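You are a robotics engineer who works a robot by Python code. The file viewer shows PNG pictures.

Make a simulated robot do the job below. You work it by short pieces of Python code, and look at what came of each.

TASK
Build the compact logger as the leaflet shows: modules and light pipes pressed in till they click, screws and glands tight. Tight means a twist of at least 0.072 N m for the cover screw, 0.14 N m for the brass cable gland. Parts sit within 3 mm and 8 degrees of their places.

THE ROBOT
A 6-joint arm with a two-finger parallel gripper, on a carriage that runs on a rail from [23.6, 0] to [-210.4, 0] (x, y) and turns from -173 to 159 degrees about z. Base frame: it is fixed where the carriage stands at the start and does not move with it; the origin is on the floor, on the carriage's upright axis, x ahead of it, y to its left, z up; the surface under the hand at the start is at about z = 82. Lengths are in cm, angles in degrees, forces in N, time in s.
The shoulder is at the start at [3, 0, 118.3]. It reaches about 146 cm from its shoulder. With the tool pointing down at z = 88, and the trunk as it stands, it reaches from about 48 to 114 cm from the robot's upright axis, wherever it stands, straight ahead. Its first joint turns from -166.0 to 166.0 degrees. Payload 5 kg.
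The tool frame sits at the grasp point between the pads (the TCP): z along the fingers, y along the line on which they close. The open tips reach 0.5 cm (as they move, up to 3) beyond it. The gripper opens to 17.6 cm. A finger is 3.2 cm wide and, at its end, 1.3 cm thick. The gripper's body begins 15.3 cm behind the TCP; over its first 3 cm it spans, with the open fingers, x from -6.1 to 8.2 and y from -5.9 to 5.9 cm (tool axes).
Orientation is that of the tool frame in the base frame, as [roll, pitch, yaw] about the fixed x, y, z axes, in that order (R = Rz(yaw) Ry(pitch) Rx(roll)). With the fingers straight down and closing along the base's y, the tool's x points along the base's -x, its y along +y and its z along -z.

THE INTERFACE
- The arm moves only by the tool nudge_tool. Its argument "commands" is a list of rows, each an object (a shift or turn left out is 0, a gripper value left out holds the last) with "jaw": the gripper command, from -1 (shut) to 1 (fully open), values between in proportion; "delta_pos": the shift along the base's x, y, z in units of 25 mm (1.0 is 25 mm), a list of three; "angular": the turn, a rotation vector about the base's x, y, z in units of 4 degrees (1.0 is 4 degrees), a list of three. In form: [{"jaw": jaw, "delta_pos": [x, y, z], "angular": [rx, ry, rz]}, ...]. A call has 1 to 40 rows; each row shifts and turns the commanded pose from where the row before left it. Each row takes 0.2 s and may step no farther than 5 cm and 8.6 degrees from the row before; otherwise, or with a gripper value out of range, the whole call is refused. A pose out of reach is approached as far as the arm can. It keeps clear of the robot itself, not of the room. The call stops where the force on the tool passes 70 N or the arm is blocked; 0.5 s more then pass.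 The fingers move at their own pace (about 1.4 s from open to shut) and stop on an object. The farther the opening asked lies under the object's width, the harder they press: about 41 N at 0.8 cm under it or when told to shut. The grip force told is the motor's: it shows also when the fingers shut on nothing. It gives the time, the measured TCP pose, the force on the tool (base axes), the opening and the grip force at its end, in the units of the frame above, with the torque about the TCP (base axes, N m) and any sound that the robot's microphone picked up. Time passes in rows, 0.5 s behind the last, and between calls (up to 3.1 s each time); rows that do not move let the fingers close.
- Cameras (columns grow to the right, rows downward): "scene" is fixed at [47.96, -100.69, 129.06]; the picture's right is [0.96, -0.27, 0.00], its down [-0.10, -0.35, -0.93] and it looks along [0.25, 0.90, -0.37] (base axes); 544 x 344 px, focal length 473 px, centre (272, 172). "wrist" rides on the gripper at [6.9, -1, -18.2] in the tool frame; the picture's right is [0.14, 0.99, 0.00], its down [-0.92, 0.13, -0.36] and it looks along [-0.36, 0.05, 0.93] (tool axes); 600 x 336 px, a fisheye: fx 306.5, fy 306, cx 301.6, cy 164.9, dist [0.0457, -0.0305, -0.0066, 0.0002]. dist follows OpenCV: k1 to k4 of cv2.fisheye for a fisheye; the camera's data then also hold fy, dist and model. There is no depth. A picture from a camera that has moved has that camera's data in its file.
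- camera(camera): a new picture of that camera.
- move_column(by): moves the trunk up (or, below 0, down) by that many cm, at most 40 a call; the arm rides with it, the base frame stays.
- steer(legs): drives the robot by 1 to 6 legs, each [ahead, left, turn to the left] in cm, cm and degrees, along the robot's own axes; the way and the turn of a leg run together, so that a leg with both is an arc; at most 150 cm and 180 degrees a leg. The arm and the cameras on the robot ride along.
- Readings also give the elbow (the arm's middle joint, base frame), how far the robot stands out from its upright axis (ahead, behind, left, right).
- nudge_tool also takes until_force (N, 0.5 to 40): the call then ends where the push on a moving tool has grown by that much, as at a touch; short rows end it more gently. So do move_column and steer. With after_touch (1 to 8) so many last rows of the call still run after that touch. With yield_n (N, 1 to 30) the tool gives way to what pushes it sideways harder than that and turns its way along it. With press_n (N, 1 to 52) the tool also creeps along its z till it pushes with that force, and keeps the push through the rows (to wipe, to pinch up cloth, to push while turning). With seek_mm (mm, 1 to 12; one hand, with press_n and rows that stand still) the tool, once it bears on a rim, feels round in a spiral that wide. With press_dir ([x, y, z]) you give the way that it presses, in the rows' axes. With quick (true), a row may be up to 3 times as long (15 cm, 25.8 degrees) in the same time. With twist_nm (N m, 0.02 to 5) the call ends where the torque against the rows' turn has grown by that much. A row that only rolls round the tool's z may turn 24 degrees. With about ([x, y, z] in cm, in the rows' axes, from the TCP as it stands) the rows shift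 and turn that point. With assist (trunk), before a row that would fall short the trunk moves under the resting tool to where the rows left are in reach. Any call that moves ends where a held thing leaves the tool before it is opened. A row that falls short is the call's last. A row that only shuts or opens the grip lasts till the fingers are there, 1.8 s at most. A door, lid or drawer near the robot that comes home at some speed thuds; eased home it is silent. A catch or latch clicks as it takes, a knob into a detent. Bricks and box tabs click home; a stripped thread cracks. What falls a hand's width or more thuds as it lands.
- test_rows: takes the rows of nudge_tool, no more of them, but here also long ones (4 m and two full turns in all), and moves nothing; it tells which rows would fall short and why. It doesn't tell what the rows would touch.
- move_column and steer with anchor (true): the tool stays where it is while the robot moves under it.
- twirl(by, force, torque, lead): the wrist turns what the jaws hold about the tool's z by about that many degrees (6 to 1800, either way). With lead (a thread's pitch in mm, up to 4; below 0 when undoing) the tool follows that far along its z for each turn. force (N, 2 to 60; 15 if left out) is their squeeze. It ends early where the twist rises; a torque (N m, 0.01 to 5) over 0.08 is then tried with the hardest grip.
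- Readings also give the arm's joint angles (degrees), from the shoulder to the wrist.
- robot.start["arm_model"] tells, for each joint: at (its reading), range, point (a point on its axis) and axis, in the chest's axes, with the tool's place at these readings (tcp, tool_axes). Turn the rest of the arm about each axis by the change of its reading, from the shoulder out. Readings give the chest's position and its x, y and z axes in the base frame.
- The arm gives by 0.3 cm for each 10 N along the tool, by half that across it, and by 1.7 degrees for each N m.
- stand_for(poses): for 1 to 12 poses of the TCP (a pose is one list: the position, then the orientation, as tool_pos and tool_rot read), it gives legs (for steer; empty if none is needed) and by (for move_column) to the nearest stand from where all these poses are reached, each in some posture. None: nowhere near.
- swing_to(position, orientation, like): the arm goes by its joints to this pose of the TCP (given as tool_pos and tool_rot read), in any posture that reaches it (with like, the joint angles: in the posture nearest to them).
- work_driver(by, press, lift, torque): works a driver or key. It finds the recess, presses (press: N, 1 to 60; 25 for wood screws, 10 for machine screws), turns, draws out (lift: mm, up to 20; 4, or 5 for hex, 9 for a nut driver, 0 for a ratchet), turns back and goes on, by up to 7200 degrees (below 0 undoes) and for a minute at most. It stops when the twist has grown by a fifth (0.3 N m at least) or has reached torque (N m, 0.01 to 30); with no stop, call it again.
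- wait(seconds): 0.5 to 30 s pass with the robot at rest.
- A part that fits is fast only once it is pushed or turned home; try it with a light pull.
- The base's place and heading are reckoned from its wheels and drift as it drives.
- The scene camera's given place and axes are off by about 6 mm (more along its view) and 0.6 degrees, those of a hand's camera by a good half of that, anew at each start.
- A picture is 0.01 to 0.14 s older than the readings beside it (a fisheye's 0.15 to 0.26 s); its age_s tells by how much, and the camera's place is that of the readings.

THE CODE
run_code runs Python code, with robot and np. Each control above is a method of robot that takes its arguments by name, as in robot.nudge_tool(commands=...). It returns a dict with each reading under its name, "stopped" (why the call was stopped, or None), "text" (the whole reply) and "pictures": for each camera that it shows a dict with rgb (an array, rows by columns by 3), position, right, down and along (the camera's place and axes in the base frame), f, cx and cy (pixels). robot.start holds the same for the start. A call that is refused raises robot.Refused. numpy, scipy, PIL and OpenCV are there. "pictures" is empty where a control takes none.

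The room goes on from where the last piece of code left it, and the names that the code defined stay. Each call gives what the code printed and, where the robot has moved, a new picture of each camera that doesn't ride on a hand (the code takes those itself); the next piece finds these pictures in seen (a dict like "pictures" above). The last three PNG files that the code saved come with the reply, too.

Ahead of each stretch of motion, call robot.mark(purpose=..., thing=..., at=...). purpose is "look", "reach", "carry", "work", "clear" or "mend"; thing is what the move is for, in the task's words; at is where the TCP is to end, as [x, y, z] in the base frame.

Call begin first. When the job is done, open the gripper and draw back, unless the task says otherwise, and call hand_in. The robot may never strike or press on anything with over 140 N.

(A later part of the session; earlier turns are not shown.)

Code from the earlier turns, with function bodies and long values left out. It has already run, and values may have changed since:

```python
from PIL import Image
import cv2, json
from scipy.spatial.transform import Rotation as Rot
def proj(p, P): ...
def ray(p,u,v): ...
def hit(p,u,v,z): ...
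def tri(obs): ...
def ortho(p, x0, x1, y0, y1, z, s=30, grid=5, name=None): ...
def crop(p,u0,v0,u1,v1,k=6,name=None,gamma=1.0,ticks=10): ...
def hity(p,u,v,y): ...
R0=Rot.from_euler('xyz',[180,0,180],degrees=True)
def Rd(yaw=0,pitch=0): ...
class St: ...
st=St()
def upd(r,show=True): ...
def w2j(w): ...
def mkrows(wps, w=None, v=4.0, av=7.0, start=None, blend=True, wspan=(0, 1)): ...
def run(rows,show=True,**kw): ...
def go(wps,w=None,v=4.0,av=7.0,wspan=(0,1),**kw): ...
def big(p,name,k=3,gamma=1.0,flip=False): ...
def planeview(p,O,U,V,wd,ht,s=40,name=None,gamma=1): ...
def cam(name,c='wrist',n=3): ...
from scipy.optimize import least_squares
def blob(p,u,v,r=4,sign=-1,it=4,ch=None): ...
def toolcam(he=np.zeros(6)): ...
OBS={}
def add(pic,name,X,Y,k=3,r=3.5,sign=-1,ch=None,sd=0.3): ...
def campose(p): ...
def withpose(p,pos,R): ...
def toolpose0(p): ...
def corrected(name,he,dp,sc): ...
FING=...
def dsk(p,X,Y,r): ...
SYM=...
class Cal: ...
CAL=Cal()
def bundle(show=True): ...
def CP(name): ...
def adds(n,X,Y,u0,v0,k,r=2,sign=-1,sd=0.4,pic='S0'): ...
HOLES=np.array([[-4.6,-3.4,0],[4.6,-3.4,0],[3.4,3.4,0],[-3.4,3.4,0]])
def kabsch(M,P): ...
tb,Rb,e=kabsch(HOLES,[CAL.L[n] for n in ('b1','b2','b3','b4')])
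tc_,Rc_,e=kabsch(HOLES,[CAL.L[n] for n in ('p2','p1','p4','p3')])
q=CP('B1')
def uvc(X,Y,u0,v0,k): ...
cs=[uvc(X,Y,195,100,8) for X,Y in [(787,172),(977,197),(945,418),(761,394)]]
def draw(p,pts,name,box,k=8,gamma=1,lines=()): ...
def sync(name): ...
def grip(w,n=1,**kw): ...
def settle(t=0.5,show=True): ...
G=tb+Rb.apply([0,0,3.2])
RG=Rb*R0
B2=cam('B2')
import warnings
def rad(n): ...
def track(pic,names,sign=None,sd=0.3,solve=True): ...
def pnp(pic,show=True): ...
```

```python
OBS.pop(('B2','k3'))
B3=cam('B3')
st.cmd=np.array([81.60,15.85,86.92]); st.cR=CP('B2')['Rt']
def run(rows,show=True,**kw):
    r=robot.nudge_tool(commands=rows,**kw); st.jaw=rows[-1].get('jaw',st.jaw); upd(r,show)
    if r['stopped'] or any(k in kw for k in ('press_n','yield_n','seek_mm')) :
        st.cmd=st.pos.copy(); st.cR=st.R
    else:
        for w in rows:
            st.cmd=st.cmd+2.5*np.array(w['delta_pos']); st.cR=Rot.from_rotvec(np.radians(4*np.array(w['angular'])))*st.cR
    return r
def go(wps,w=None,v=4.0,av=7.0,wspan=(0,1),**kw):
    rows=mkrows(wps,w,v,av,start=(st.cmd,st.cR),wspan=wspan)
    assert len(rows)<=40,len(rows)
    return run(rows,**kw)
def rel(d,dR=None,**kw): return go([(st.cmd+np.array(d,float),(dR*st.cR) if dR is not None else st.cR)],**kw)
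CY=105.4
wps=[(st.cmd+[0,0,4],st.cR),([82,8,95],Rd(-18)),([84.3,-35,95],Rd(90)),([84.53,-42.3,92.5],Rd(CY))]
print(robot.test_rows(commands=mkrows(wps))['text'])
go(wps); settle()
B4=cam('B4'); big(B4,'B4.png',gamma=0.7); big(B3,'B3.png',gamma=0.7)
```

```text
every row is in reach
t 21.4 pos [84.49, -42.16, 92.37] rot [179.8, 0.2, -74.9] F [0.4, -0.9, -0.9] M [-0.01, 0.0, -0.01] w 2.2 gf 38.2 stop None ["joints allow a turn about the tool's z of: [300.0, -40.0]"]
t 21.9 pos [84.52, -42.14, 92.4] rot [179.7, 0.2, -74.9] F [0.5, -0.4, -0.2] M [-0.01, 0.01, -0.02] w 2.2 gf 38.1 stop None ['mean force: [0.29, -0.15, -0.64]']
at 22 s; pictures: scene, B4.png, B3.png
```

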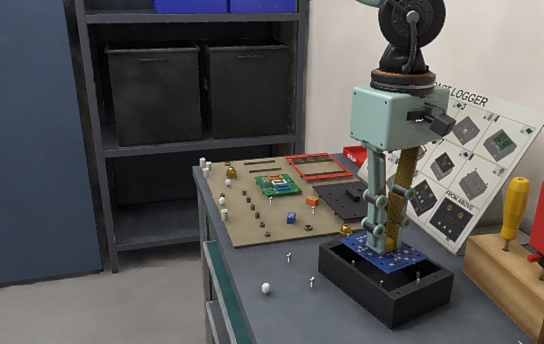

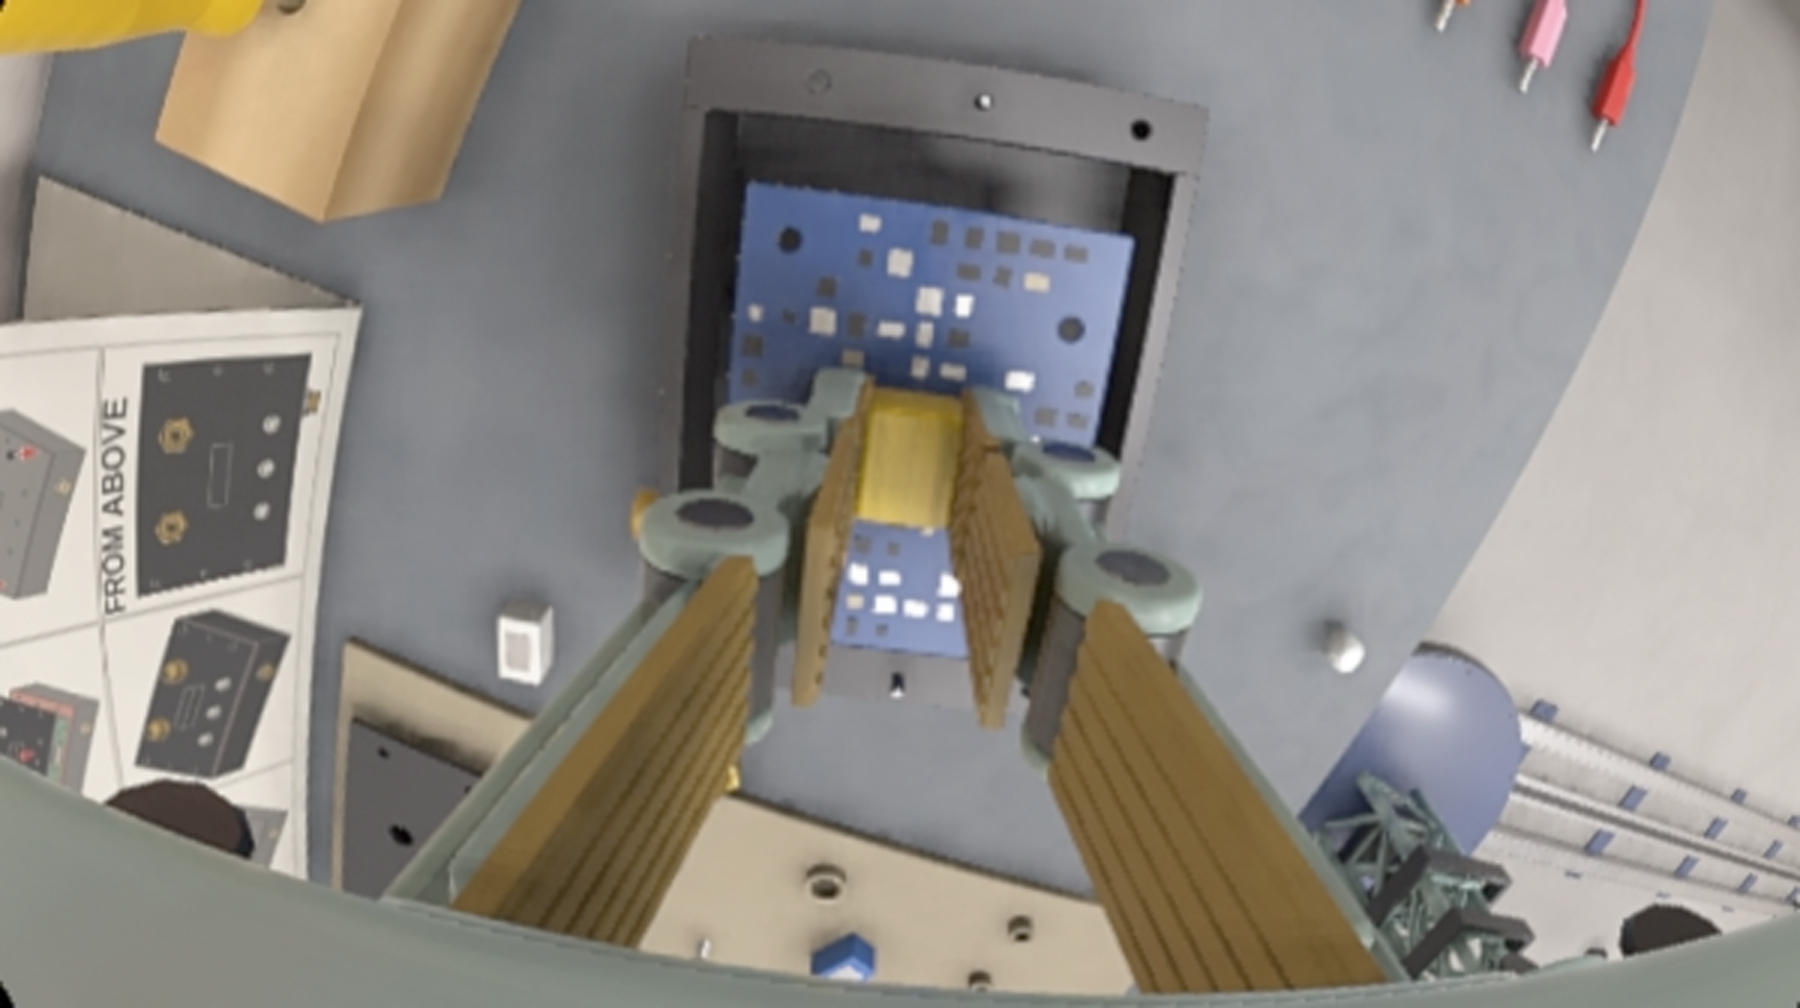

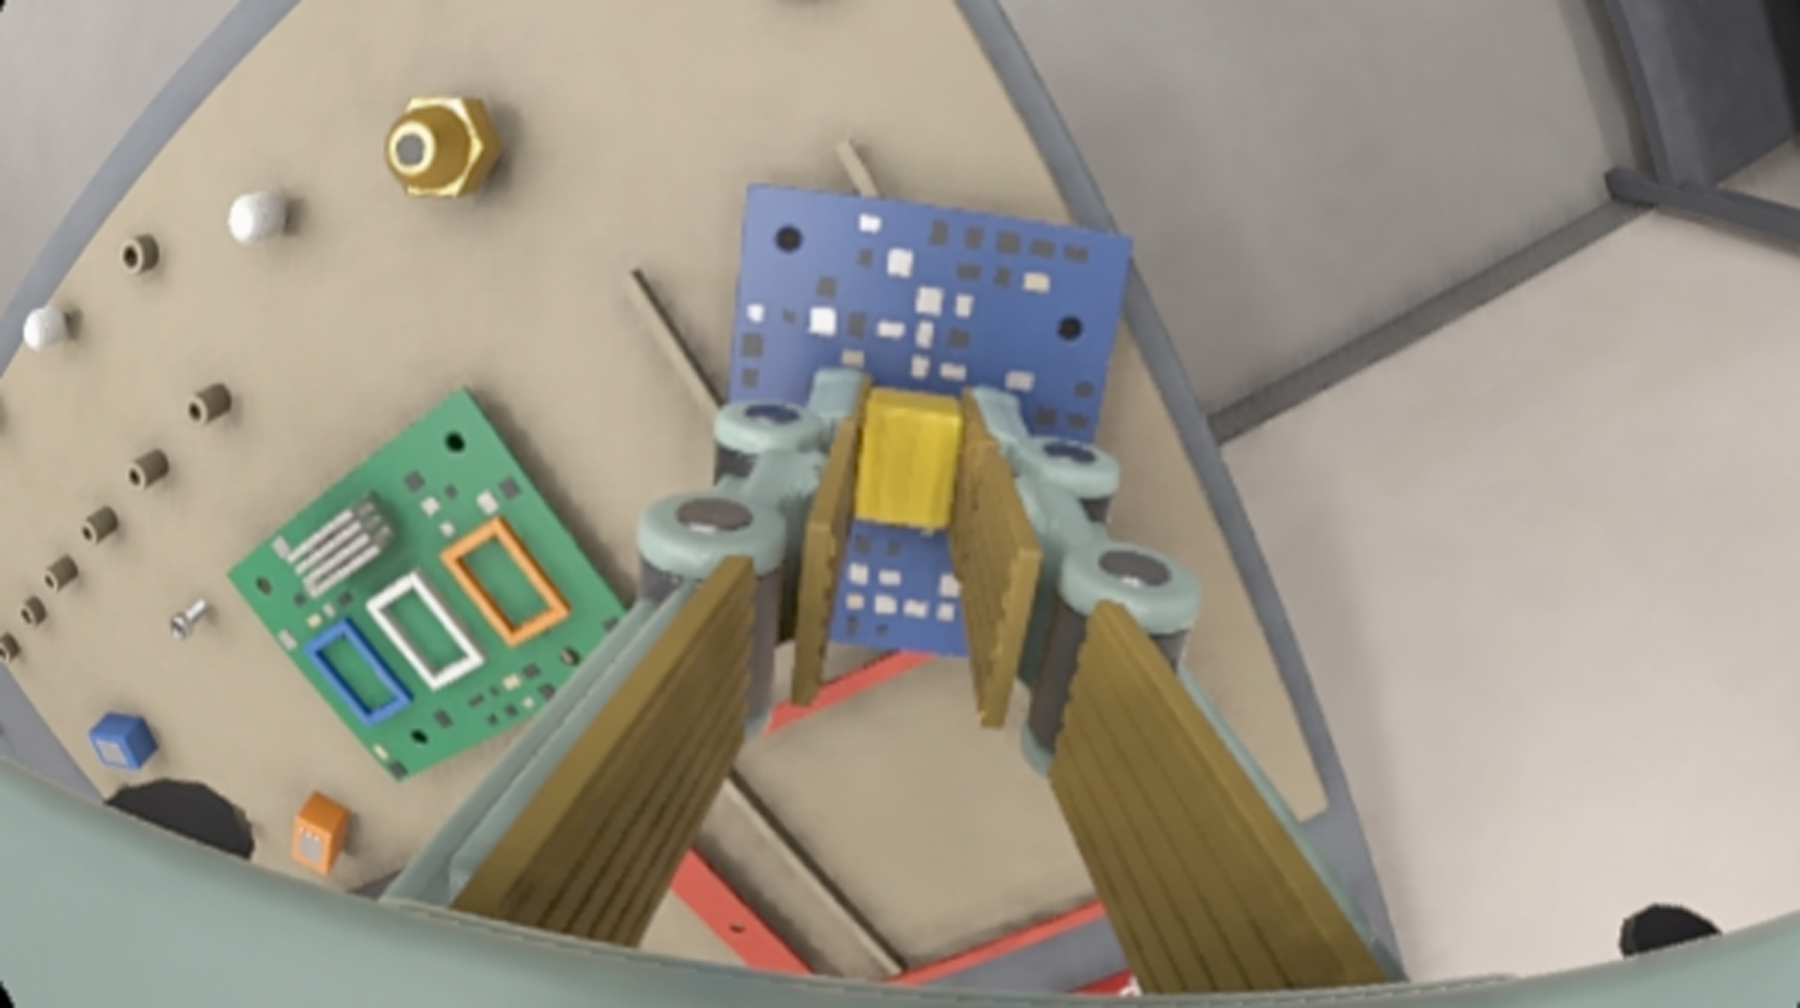

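```python
add('B4','h3',1141,130,r=5); add('B4','h4',818,81,sign=0,sd=0.5); add('B4','d2',984,101,r=3.5,sign=1,sd=0.7); add('B4','d1',897,681,r=2.8,sign=1,sd=0.7)
add('B4','v5',383,752,r=2.8); add('B4','vg2',401,833,r=5,sd=0.6); add('M1','vg2',851,712,r=5.5,sd=0.7)
add('B4','wm',522,652,r=10,sign=0,sd=0.8); add('C1','wm',1177,657,sign=0,sd=0.8); add('M1','wm',582,662,sign=0,sd=0.8); add('S0','wm',250+1094/8-.44,215+127/8-.44,k=1,sign=0,sd=0.6)
for pc,X,Y in (('B4',694,36),('C1',646,640)): add(pc,'c4',X,Y,sign=0,sd=0.7)
for pc,X,Y in (('B4',1208,109),('C1',556,298)): add(pc,'c3',X,Y,sign=0,sd=0.7)
adds('c3',1157,683,250,215,8,sign=0,sd=0.5); adds('c4',1637,471,250,215,8,sign=0,sd=0.5)
bundle()
tc_,Rc_,e=kabsch(HOLES,[CAL.L[n] for n in ('p2','p1','p4','p3')]); print('pins',tc_,Rc_.as_euler('xyz',degrees=True),np.abs(e).max())
RIM=np.array([[8.1,4.8,0],[8.1,-3.2,0],[-8.1,4.8,0],[-8.1,-3.2,0]])
tr,Rr,e=kabsch(RIM,[CAL.L[n] for n in ('h1','h2','h3','h4')]); print('rim',tr,Rr.as_euler('xyz',degrees=True),np.abs(e).max())
print([Rr.inv().apply(CAL.L[n]-tr).round(2) for n in ('d1','d2','c3','c4','p1','p2','p3','p4')])
# board features in the board's frame, from the picture before the grip
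tb,Rb,e=kabsch(HOLES,[CAL.L[n] for n in ('b1','b2','b3','b4')])
def onplane(q,u,v,t,R,z=0):
    o=R.inv().apply(q['position']-t); d=R.inv().apply(ray(q,u,v)); return o+d*(z-o[2])/d[2]
def bl(p,X,Y,r,sg): return blob(p,(X+.5)/3-.5,(Y+.5)/3-.5,r,sg)
q2=CP('B2')
fe=[((863,221),(870,222),5),((894,260),(899,262),6.5),((816,319),(823,321),6.5),((1031,281),(1037,282),6),((1013,378),(1020,380),6),((852,571),(858,573),4.5),((878,603),(885,604),5),((940,609),(946,611),4)]
M=[onplane(q2,*bl(B2,*a,r,1),tb,Rb) for a,b,r in fe]+[HOLES[0],HOLES[3]]
U=[bl(B4,*b,r,1) for a,b,r in fe]+[bl(B4,790,239,6,-1),bl(B4,1071,329,6,-1)]
def inhand(M,U,t0,Rr0,pri=(1,1,.3,1,1,3)):
    tc=toolcam(CAL.he); M=np.array(M,float); U=np.array(U,float)
    f=lambda x:np.r_[((proj(tc,(Rot.from_rotvec(np.radians(x[3:]))*Rr0).apply(M)+t0+x[:3])-U)/0.3).ravel(),x/np.array(pri)]
    s=least_squares(f,np.zeros(6),loss='soft_l1'); print('inhand',s.x,'res',np.abs(s.fun[:-6]).max()*0.3)
    return t0+s.x[:3],Rot.from_rotvec(np.radians(s.x[3:]))*Rr0
th,Rh=inhand(M,U,np.array([0,0,3.1]),R0.inv())
q=CP('B4'); Tb=q['t']+q['Rt'].apply(th); RB=q['Rt']*Rh
print('board',Tb,RB.as_euler('xyz',degrees=True),'tool',q['t'],st.cmd)
crop(B4,255,110,350,185,14,'c1.png');
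```

```text
moved B4 d1 -0.1 4.3
moved M1 vg2 -0.1 2.8
he [-0.087 -0.23   0.01   0.069 -0.271  0.057] +- [0.069 0.057 0.279 0.133 0.16  0.092]
sc [ 0.328 -0.7   -0.091 -0.285 -0.559 -0.183]
xp 1.59 dw -0.01 zt {6.02: np.float64(2.71), 17.59: np.float64(0.26)}
W0 rms 0.16 [ 0.022 -0.005  0.014 -0.033 -0.018  0.028] []
M1 rms 0.19 [-0.062 -0.025 -0.013 -0.243 -0.073  0.057] [('vg2', array([-0.2, -1.2]))]
C1 rms 0.19 [ 0.089  0.325  0.015  0.139 -0.03  -0.039] []
B0 rms 0.07 [ 0.033  0.005  0.111 -0.055 -0.023  0.045] []
B1 rms 0.06 [-0.025  0.02   0.004 -0.006 -0.021 -0.01 ] []
S0 rms 0.23  [('sp4', array([0.1, 0.9]))]
B2 rms 0.05 [ 0.026 -0.016 -0.003 -0.008 -0.001  0.042] []
B4 rms 0.37 [-0.032 -0.013 -0.024 -0.037  0.024  0.024] []
fing rms 0.37  []
sym rms nan  []
pins [ 84.648 -42.167  86.235] [  0.202   0.461 105.61 ] 0.019356444160194997
rim [ 84.637 -42.165  87.531] [ -0.055   0.05  105.581] 0.01758965431328363
[array([8.09, 0.76, 0.83]), array([-8.1 ,  0.79,  0.89]), array([-8.96,  6.43, -0.1 ]), array([-8.96, -6.43, -0.06]), array([ 4.6 , -3.41, -1.33]), array([-4.58, -3.4 , -1.29]), array([-3.41,  3.4 , -1.24]), array([ 3.38,  3.38, -1.32])]
inhand [-0.139  0.015 -0.075 -0.351 -0.711 -0.108] res 0.8570297588951945
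board [ 84.501 -41.91   89.316] [  0.68   -0.88  105.214] tool [ 84.57  -42.044  92.34 ] [ 84.53 -42.3   92.5 ]
at 22 s; pictures: c1.png
```

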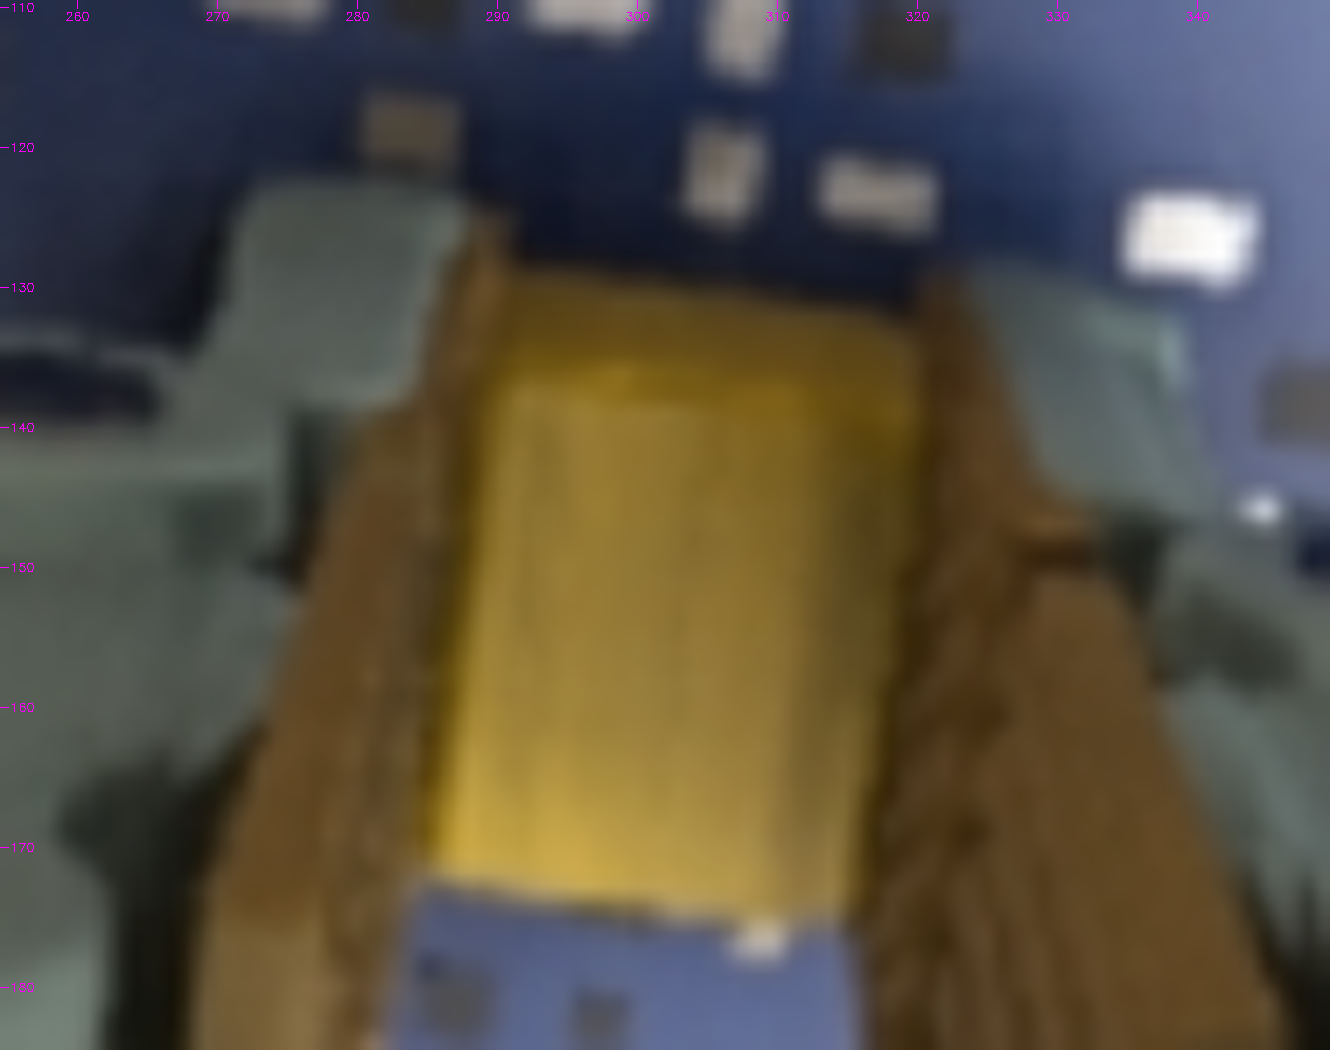

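```python
add('B4','d1',898,679,sign=0,sd=0.9); add('M1','vg2',851,712,sign=0,sd=0.7)
FING+=[(2.2,290.8,124.5,-1,1),(2.2,320.3,128.7,1,1)]
bundle()
def casepose():
    tr,Rr,e=kabsch(np.r_[RIM,HOLES+[0,0,-1.3]],[CAL.L[n] for n in ('h1','h2','h3','h4','p2','p1','p4','p3')])
    return tr,Rr.as_euler('xyz',degrees=True)[2]
CT,CY=casepose(); RCASE=Rot.from_euler('z',CY,degrees=True); print(CT,CY)
th,Rh=inhand(M,U,np.array([0,0,3.1]),R0.inv(),pri=(1,1,.3,.3,.5,3))
q=CP('B4'); Tb=q['t']+q['Rt'].apply(th); RB=q['Rt']*Rh
d=np.r_[CT[:2]-Tb[:2],86.85-Tb[2]]; dy=CY-RB.as_euler('xyz',degrees=True)[2]; print(d,dy,RB.as_euler('xyz',degrees=True))
rel(d,Rot.from_euler('z',dy,degrees=True),v=1.2); settle()
B5=cam('B5'); crop(B5,215,0,425,130,8,'c1.png',gamma=0.6); big(B5,'B5.png',gamma=.7)
```

```text
he [-0.105 -0.259 -0.026 -0.01  -0.283  0.057] +- [0.065 0.057 0.281 0.137 0.161 0.09 ]
sc [ 0.283 -0.676 -0.315 -0.213 -0.684 -0.185]
xp 1.58 dw -0.04 zt {2.2: np.float64(2.5), 6.02: np.float64(2.59), 17.59: np.float64(0.17)}
W0 rms 0.16 [ 0.018 -0.021  0.016 -0.069 -0.023  0.007] []
M1 rms 0.07 [-0.08  -0.026 -0.023 -0.295 -0.092  0.041] []
C1 rms 0.18 [ 0.061  0.279 -0.102  0.227 -0.149 -0.02 ] []
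B0 rms 0.07 [ 0.03   0.009  0.111 -0.052 -0.025  0.038] []
B1 rms 0.06 [-0.028  0.024  0.004 -0.003 -0.021 -0.016] []
S0 rms 0.23  [('sp4', array([0.1, 0.9]))]
B2 rms 0.05 [ 0.032 -0.005 -0.004 -0.003 -0.003  0.035] []
B4 rms 0.69 [-0.025 -0.011 -0.013 -0.062  0.058  0.036] [('d1', array([-0.5,  2.6])), ('wm', array([-0.9, -0.1]))]
fing rms 0.36  []
sym rms nan  []
[ 84.641 -42.175  87.522] 105.58094210103705
inhand [-0.158  0.015 -0.132 -0.041 -0.464 -0.096] res 0.8559721059991006
[ 0.14  -0.285 -2.534] 0.3642237192208313 [  0.41   -0.617 105.217]
t 23.1 pos [84.48, -42.54, 89.66] rot [-179.9, -0.1, -74.4] F [-0.6, -0.5, -2.0] M [0.02, 0.01, 0.0] w 2.2 gf 38.2 stop None ["joints allow a turn about the tool's z of: [300.0, -40.0]"]
t 23.6 pos [84.48, -42.54, 89.7] rot [-179.9, -0.1, -74.4] F [-0.1, -0.2, -1.5] M [0.03, 0.02, -0.03] w 2.2 gf 38.6 stop None ['mean force: [-0.14, 0.42, -1.11]']
at 24 s; pictures: scene, c1.png, B5.png
```

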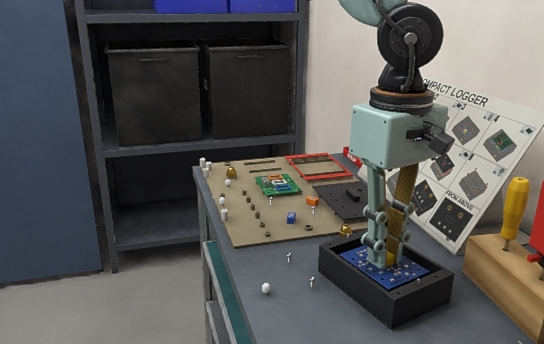

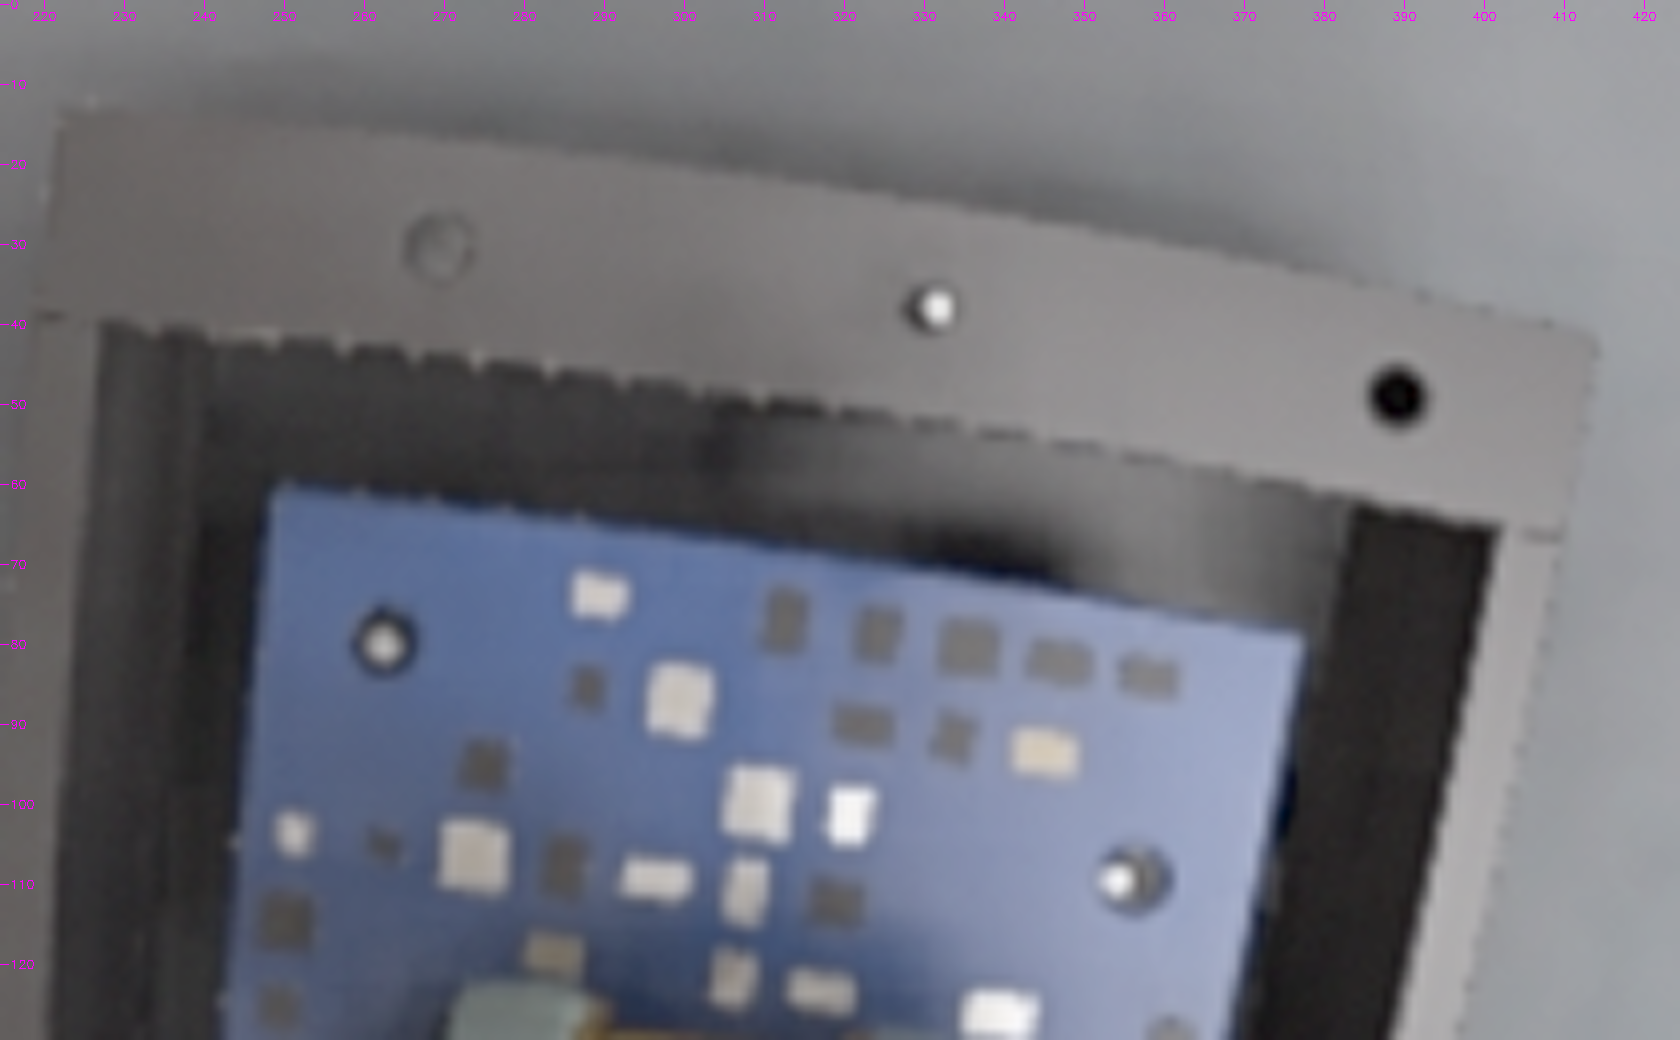

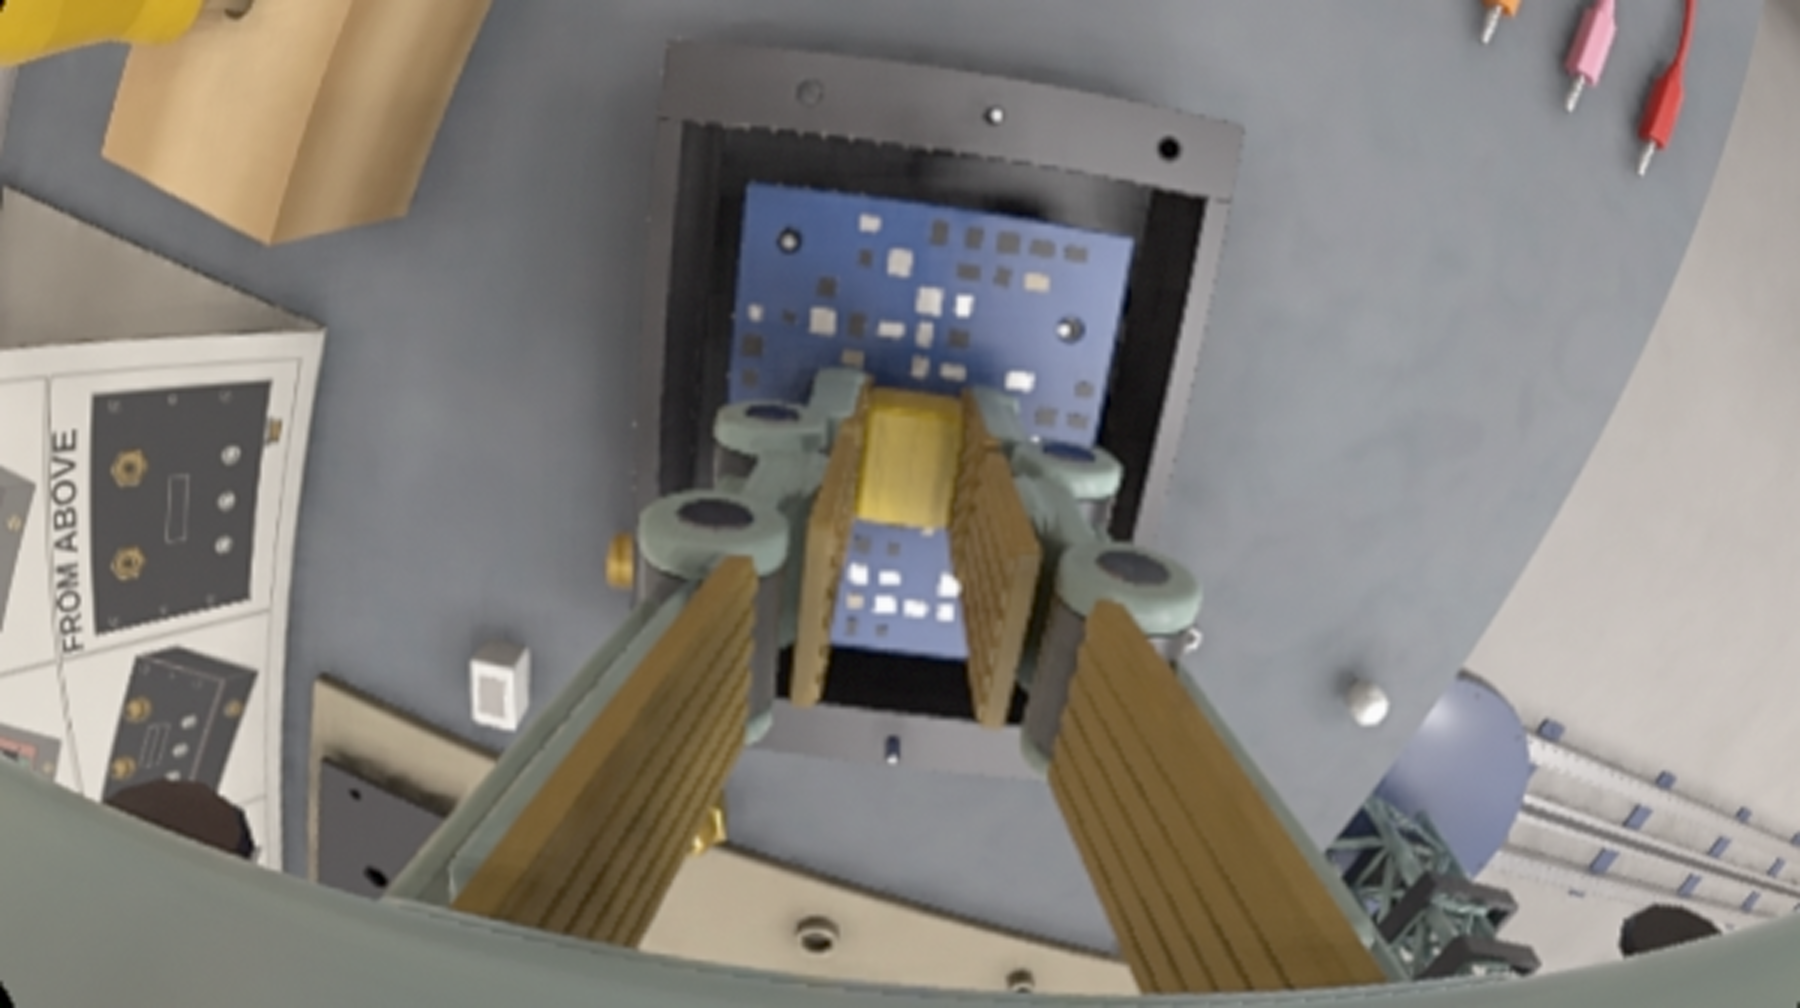

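```python
add('B4','d1',897,690,r=2.8,sign=1,sd=0.7)
add('B5','d1',893,758,r=2.5,sign=1,sd=0.8); add('B5','v5',356,794,r=2.8); add('B5','vg2',376,876,r=5,sd=0.6)
for n,X,Y,sd in (('h4',440,247,.4),('h3',1397,397,.3),('d2',933,309,.5),('c4',62,108,.7),('c3',1600,338,.7),('p2',383,643,.6),('p3',1122,880,.8)): adds(n,X,Y,215,0,8,sign=0,sd=sd,pic='B5')
z0=st.pos[2]
rel([0,0,-4.4],v=0.45,until_force=5)
print(z0-st.pos[2])
settle()
B6=cam('B6'); big(B6,'B6.png',gamma=.7)
```

```text
t 26.4 pos [84.52, -42.63, 86.2] rot [-179.9, -0.1, -74.5] F [-0.5, -0.1, -0.8] M [0.03, 0.01, -0.01] w 2.2 gf 38.4 stop stopped in row 11: the force on the tool changed by as much as was asked; the commanded pose now lies on the row's line, as far along as the tool got ["joints allow a turn about the tool's z of: [300.0, -40.0]", "stopped in row 11: the force on the tool changed by as much as was asked; the commanded pose now lies on the row's line, as far along as the tool got"]
3.5
t 26.9 pos [84.52, -42.64, 86.2] rot [-179.9, 0.0, -74.5] F [0.6, 1.4, 0.3] M [0.04, 0.02, -0.07] w 2.2 gf 37.8 stop None ['mean force: [0.29, 1.72, -0.04]']
at 27 s; pictures: scene, B6.png
```

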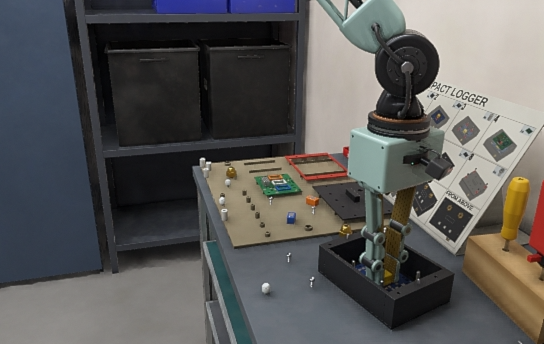

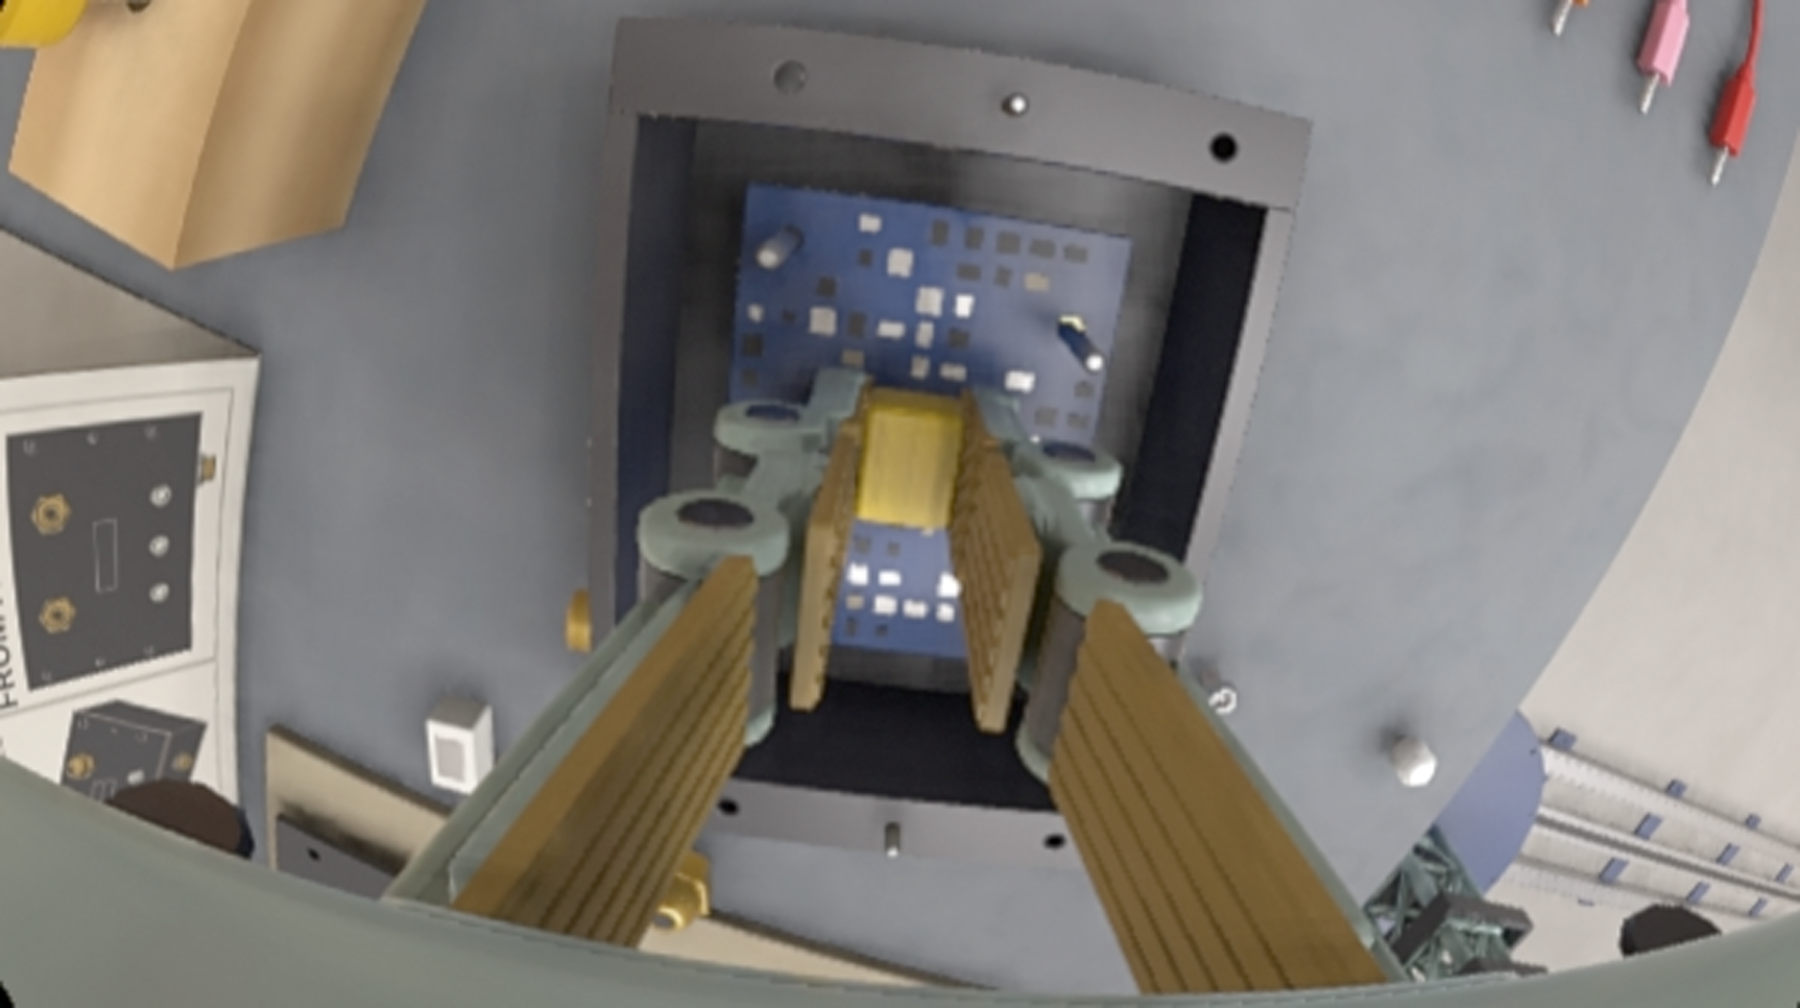

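```python
for n,X,Y,r in (('h3',1224,147,6),('h1',1054,841,4),('h2',728,806,4),('v5',314,854,3)): add('B6',n,X,Y,r=r)
add('B6','h4',790,77,sign=0,sd=0.5); add('B6','d2',1016,103,sign=0,sd=0.6); add('B6','d1',893,850,r=2.5,sign=1,sd=0.8)
add('B6','c4',619,17,sign=0,sd=.7); add('B6','c3',1313,122,sign=0,sd=.7); add('B6','p2',768,258,sign=0,sd=.7); add('B6','p3',1094,361,sign=0,sd=.7)
add('B6','wm',450,760,sign=0,sd=0.9); add('B5','wm',494,696,sign=0,sd=0.9)
bundle(); CT,CY=casepose(); RCASE=Rot.from_euler('z',CY,degrees=True); print(CT,CY)
def case(X,Y,z): P=CT+RCASE.apply([X,Y,0]); P[2]=z; return P
th,Rh=inhand(M,U,np.array([0,0,3.1]),R0.inv(),pri=(1,1,.3,.3,.5,3))
q=CP('B6'); print('board top',q['t']+q['Rt'].apply(th),q['t'],[CAL.L[n].round(2) for n in ('p1','p2','p3','p4','d1','d2','wm','sp4')])
draw(CP('S0'),[case(4.6,-3.4,z) for z in (82.5,83,83.5,86.3)]+[case(-9,6.4,z) for z in (82,82.5,87.5)]+[case(9,6.4,z) for z in (82,82.5,87.5)],'c1.png',(310,235,410,335),k=14,gamma=.5)
```

```text
he [-0.111 -0.232  0.014  0.057 -0.267  0.073] +- [0.062 0.05  0.278 0.119 0.148 0.081]
sc [ 0.294 -0.591 -0.093 -0.309 -0.547 -0.23 ]
xp 1.58 dw -0.04 zt {2.2: np.float64(2.54), 6.02: np.float64(2.63), 17.59: np.float64(0.21)}
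W0 rms 0.16 [ 0.022 -0.009  0.014 -0.045 -0.019  0.011] []
M1 rms 0.07 [-0.083 -0.03  -0.018 -0.243 -0.081  0.043] []
C1 rms 0.2 [ 0.062  0.324 -0.023  0.157 -0.009 -0.053] []
B0 rms 0.07 [ 0.031  0.006  0.111 -0.054 -0.023  0.036] []
B1 rms 0.06 [-0.027  0.021  0.004 -0.005 -0.021 -0.018] []
S0 rms 0.24  [('sp4', array([0.1, 0.9]))]
B2 rms 0.05 [ 0.024 -0.014 -0.003 -0.006 -0.001  0.034] []
B4 rms 0.35 [-0.052 -0.011 -0.04  -0.102  0.054  0.034] [('wm', array([-1., -0.]))]
B5 rms 0.22 [ 0.014 -0.037  0.053  0.085 -0.045  0.025] []
B6 rms 0.19 [ 0.009  0.036 -0.03  -0.03   0.025 -0.021] []
fing rms 0.36  []
sym rms nan  []
[ 84.617 -42.16   87.534] 105.53914896495994
inhand [-0.159  0.015 -0.09  -0.039 -0.452 -0.084] res 0.8626806356657823
board top [ 84.6   -42.231  83.112] [ 84.655 -42.382  86.123] [array([ 86.67, -36.82,  86.2 ]), array([ 89.1 , -45.67,  86.25]), array([ 82.25, -46.36,  86.29]), array([ 80.46, -39.82,  86.21]), array([ 81.7 , -34.59,  88.4 ]), array([ 86.04, -50.14,  88.41]), array([ 93.57, -27.55,  83.59]), array([ 63.64, -12.66,  85.06])]
at 27 s; pictures: c1.png
```

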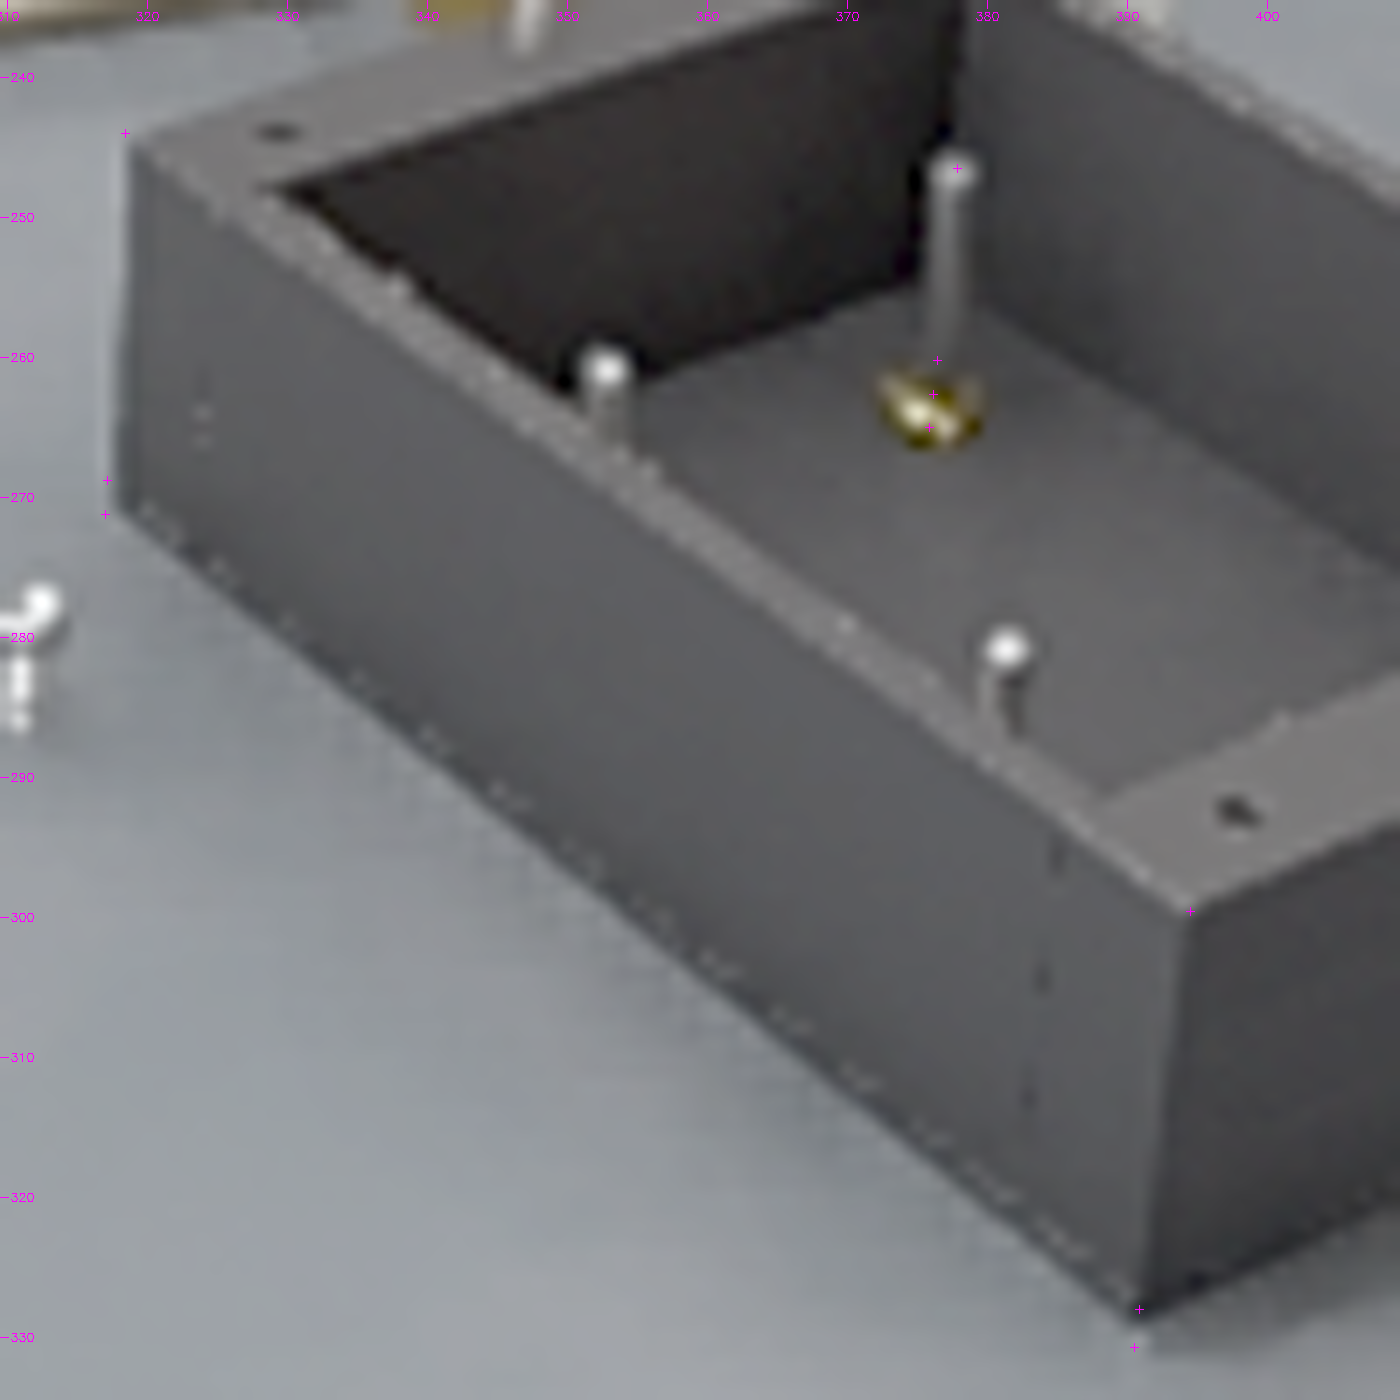

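```python
robot.mark(purpose='clear',thing='blue board',at=[84.6,-42.4,92.5])
grip(3.2)
c=st.cmd.copy()
SP4=CAL.L['sp4'].copy()
go([(c+[0,0,6.5],st.cR)],v=3)
Bs=cam('B7s','scene'); B7=cam('B7')
robot.mark(purpose='reach',thing='spacer',at=[SP4[0],SP4[1],86.6])
go([([78,-33,94],Rd(78)),([65,-15,92],Rd(22)),([SP4[0],SP4[1],89.3],Rd(CY-90))],w=3.0); settle()
A1=cam('A1'); big(A1,'A1.png'); crop(Bs,345,190,425,270,12,'c1.png',gamma=.8); big(B7,'B7.png',gamma=.7)
```

```text
t 27.4 pos [84.55, -42.69, 86.18] rot [-179.9, 0.0, -74.5] F [0.2, 0.5, -0.2] M [-0.01, 0.02, -0.01] w 3.23 gf 0.0 stop None ['mean force: [0.43, 0.62, -0.43]', "joints allow a turn about the tool's z of: [300.0, -40.0]"]
t 28.8 pos [84.73, -42.41, 92.59] rot [-179.9, -0.1, -74.5] F [0.7, -0.6, 1.1] M [-0.04, 0.0, -0.01] w 3.23 gf 0.1 stop None ["joints allow a turn about the tool's z of: [300.0, -40.0]"]
t 32.6 pos [63.84, -12.73, 89.33] rot [179.7, 0.4, -164.3] F [0.2, 0.2, 0.5] M [-0.01, 0.02, -0.02] w 3.02 gf 0.0 stop None ["joints allow a turn about the tool's z of: [200.0, -140.0]"]
t 33.1 pos [63.83, -12.73, 89.35] rot [179.7, 0.4, -164.3] F [-0.5, -0.4, 0.4] M [-0.03, 0.01, -0.02] w 3.02 gf 0.0 stop None ['mean force: [-0.14, -0.16, 0.22]']
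at 33 s; pictures: scene, A1.png, c1.png, B7.png
```

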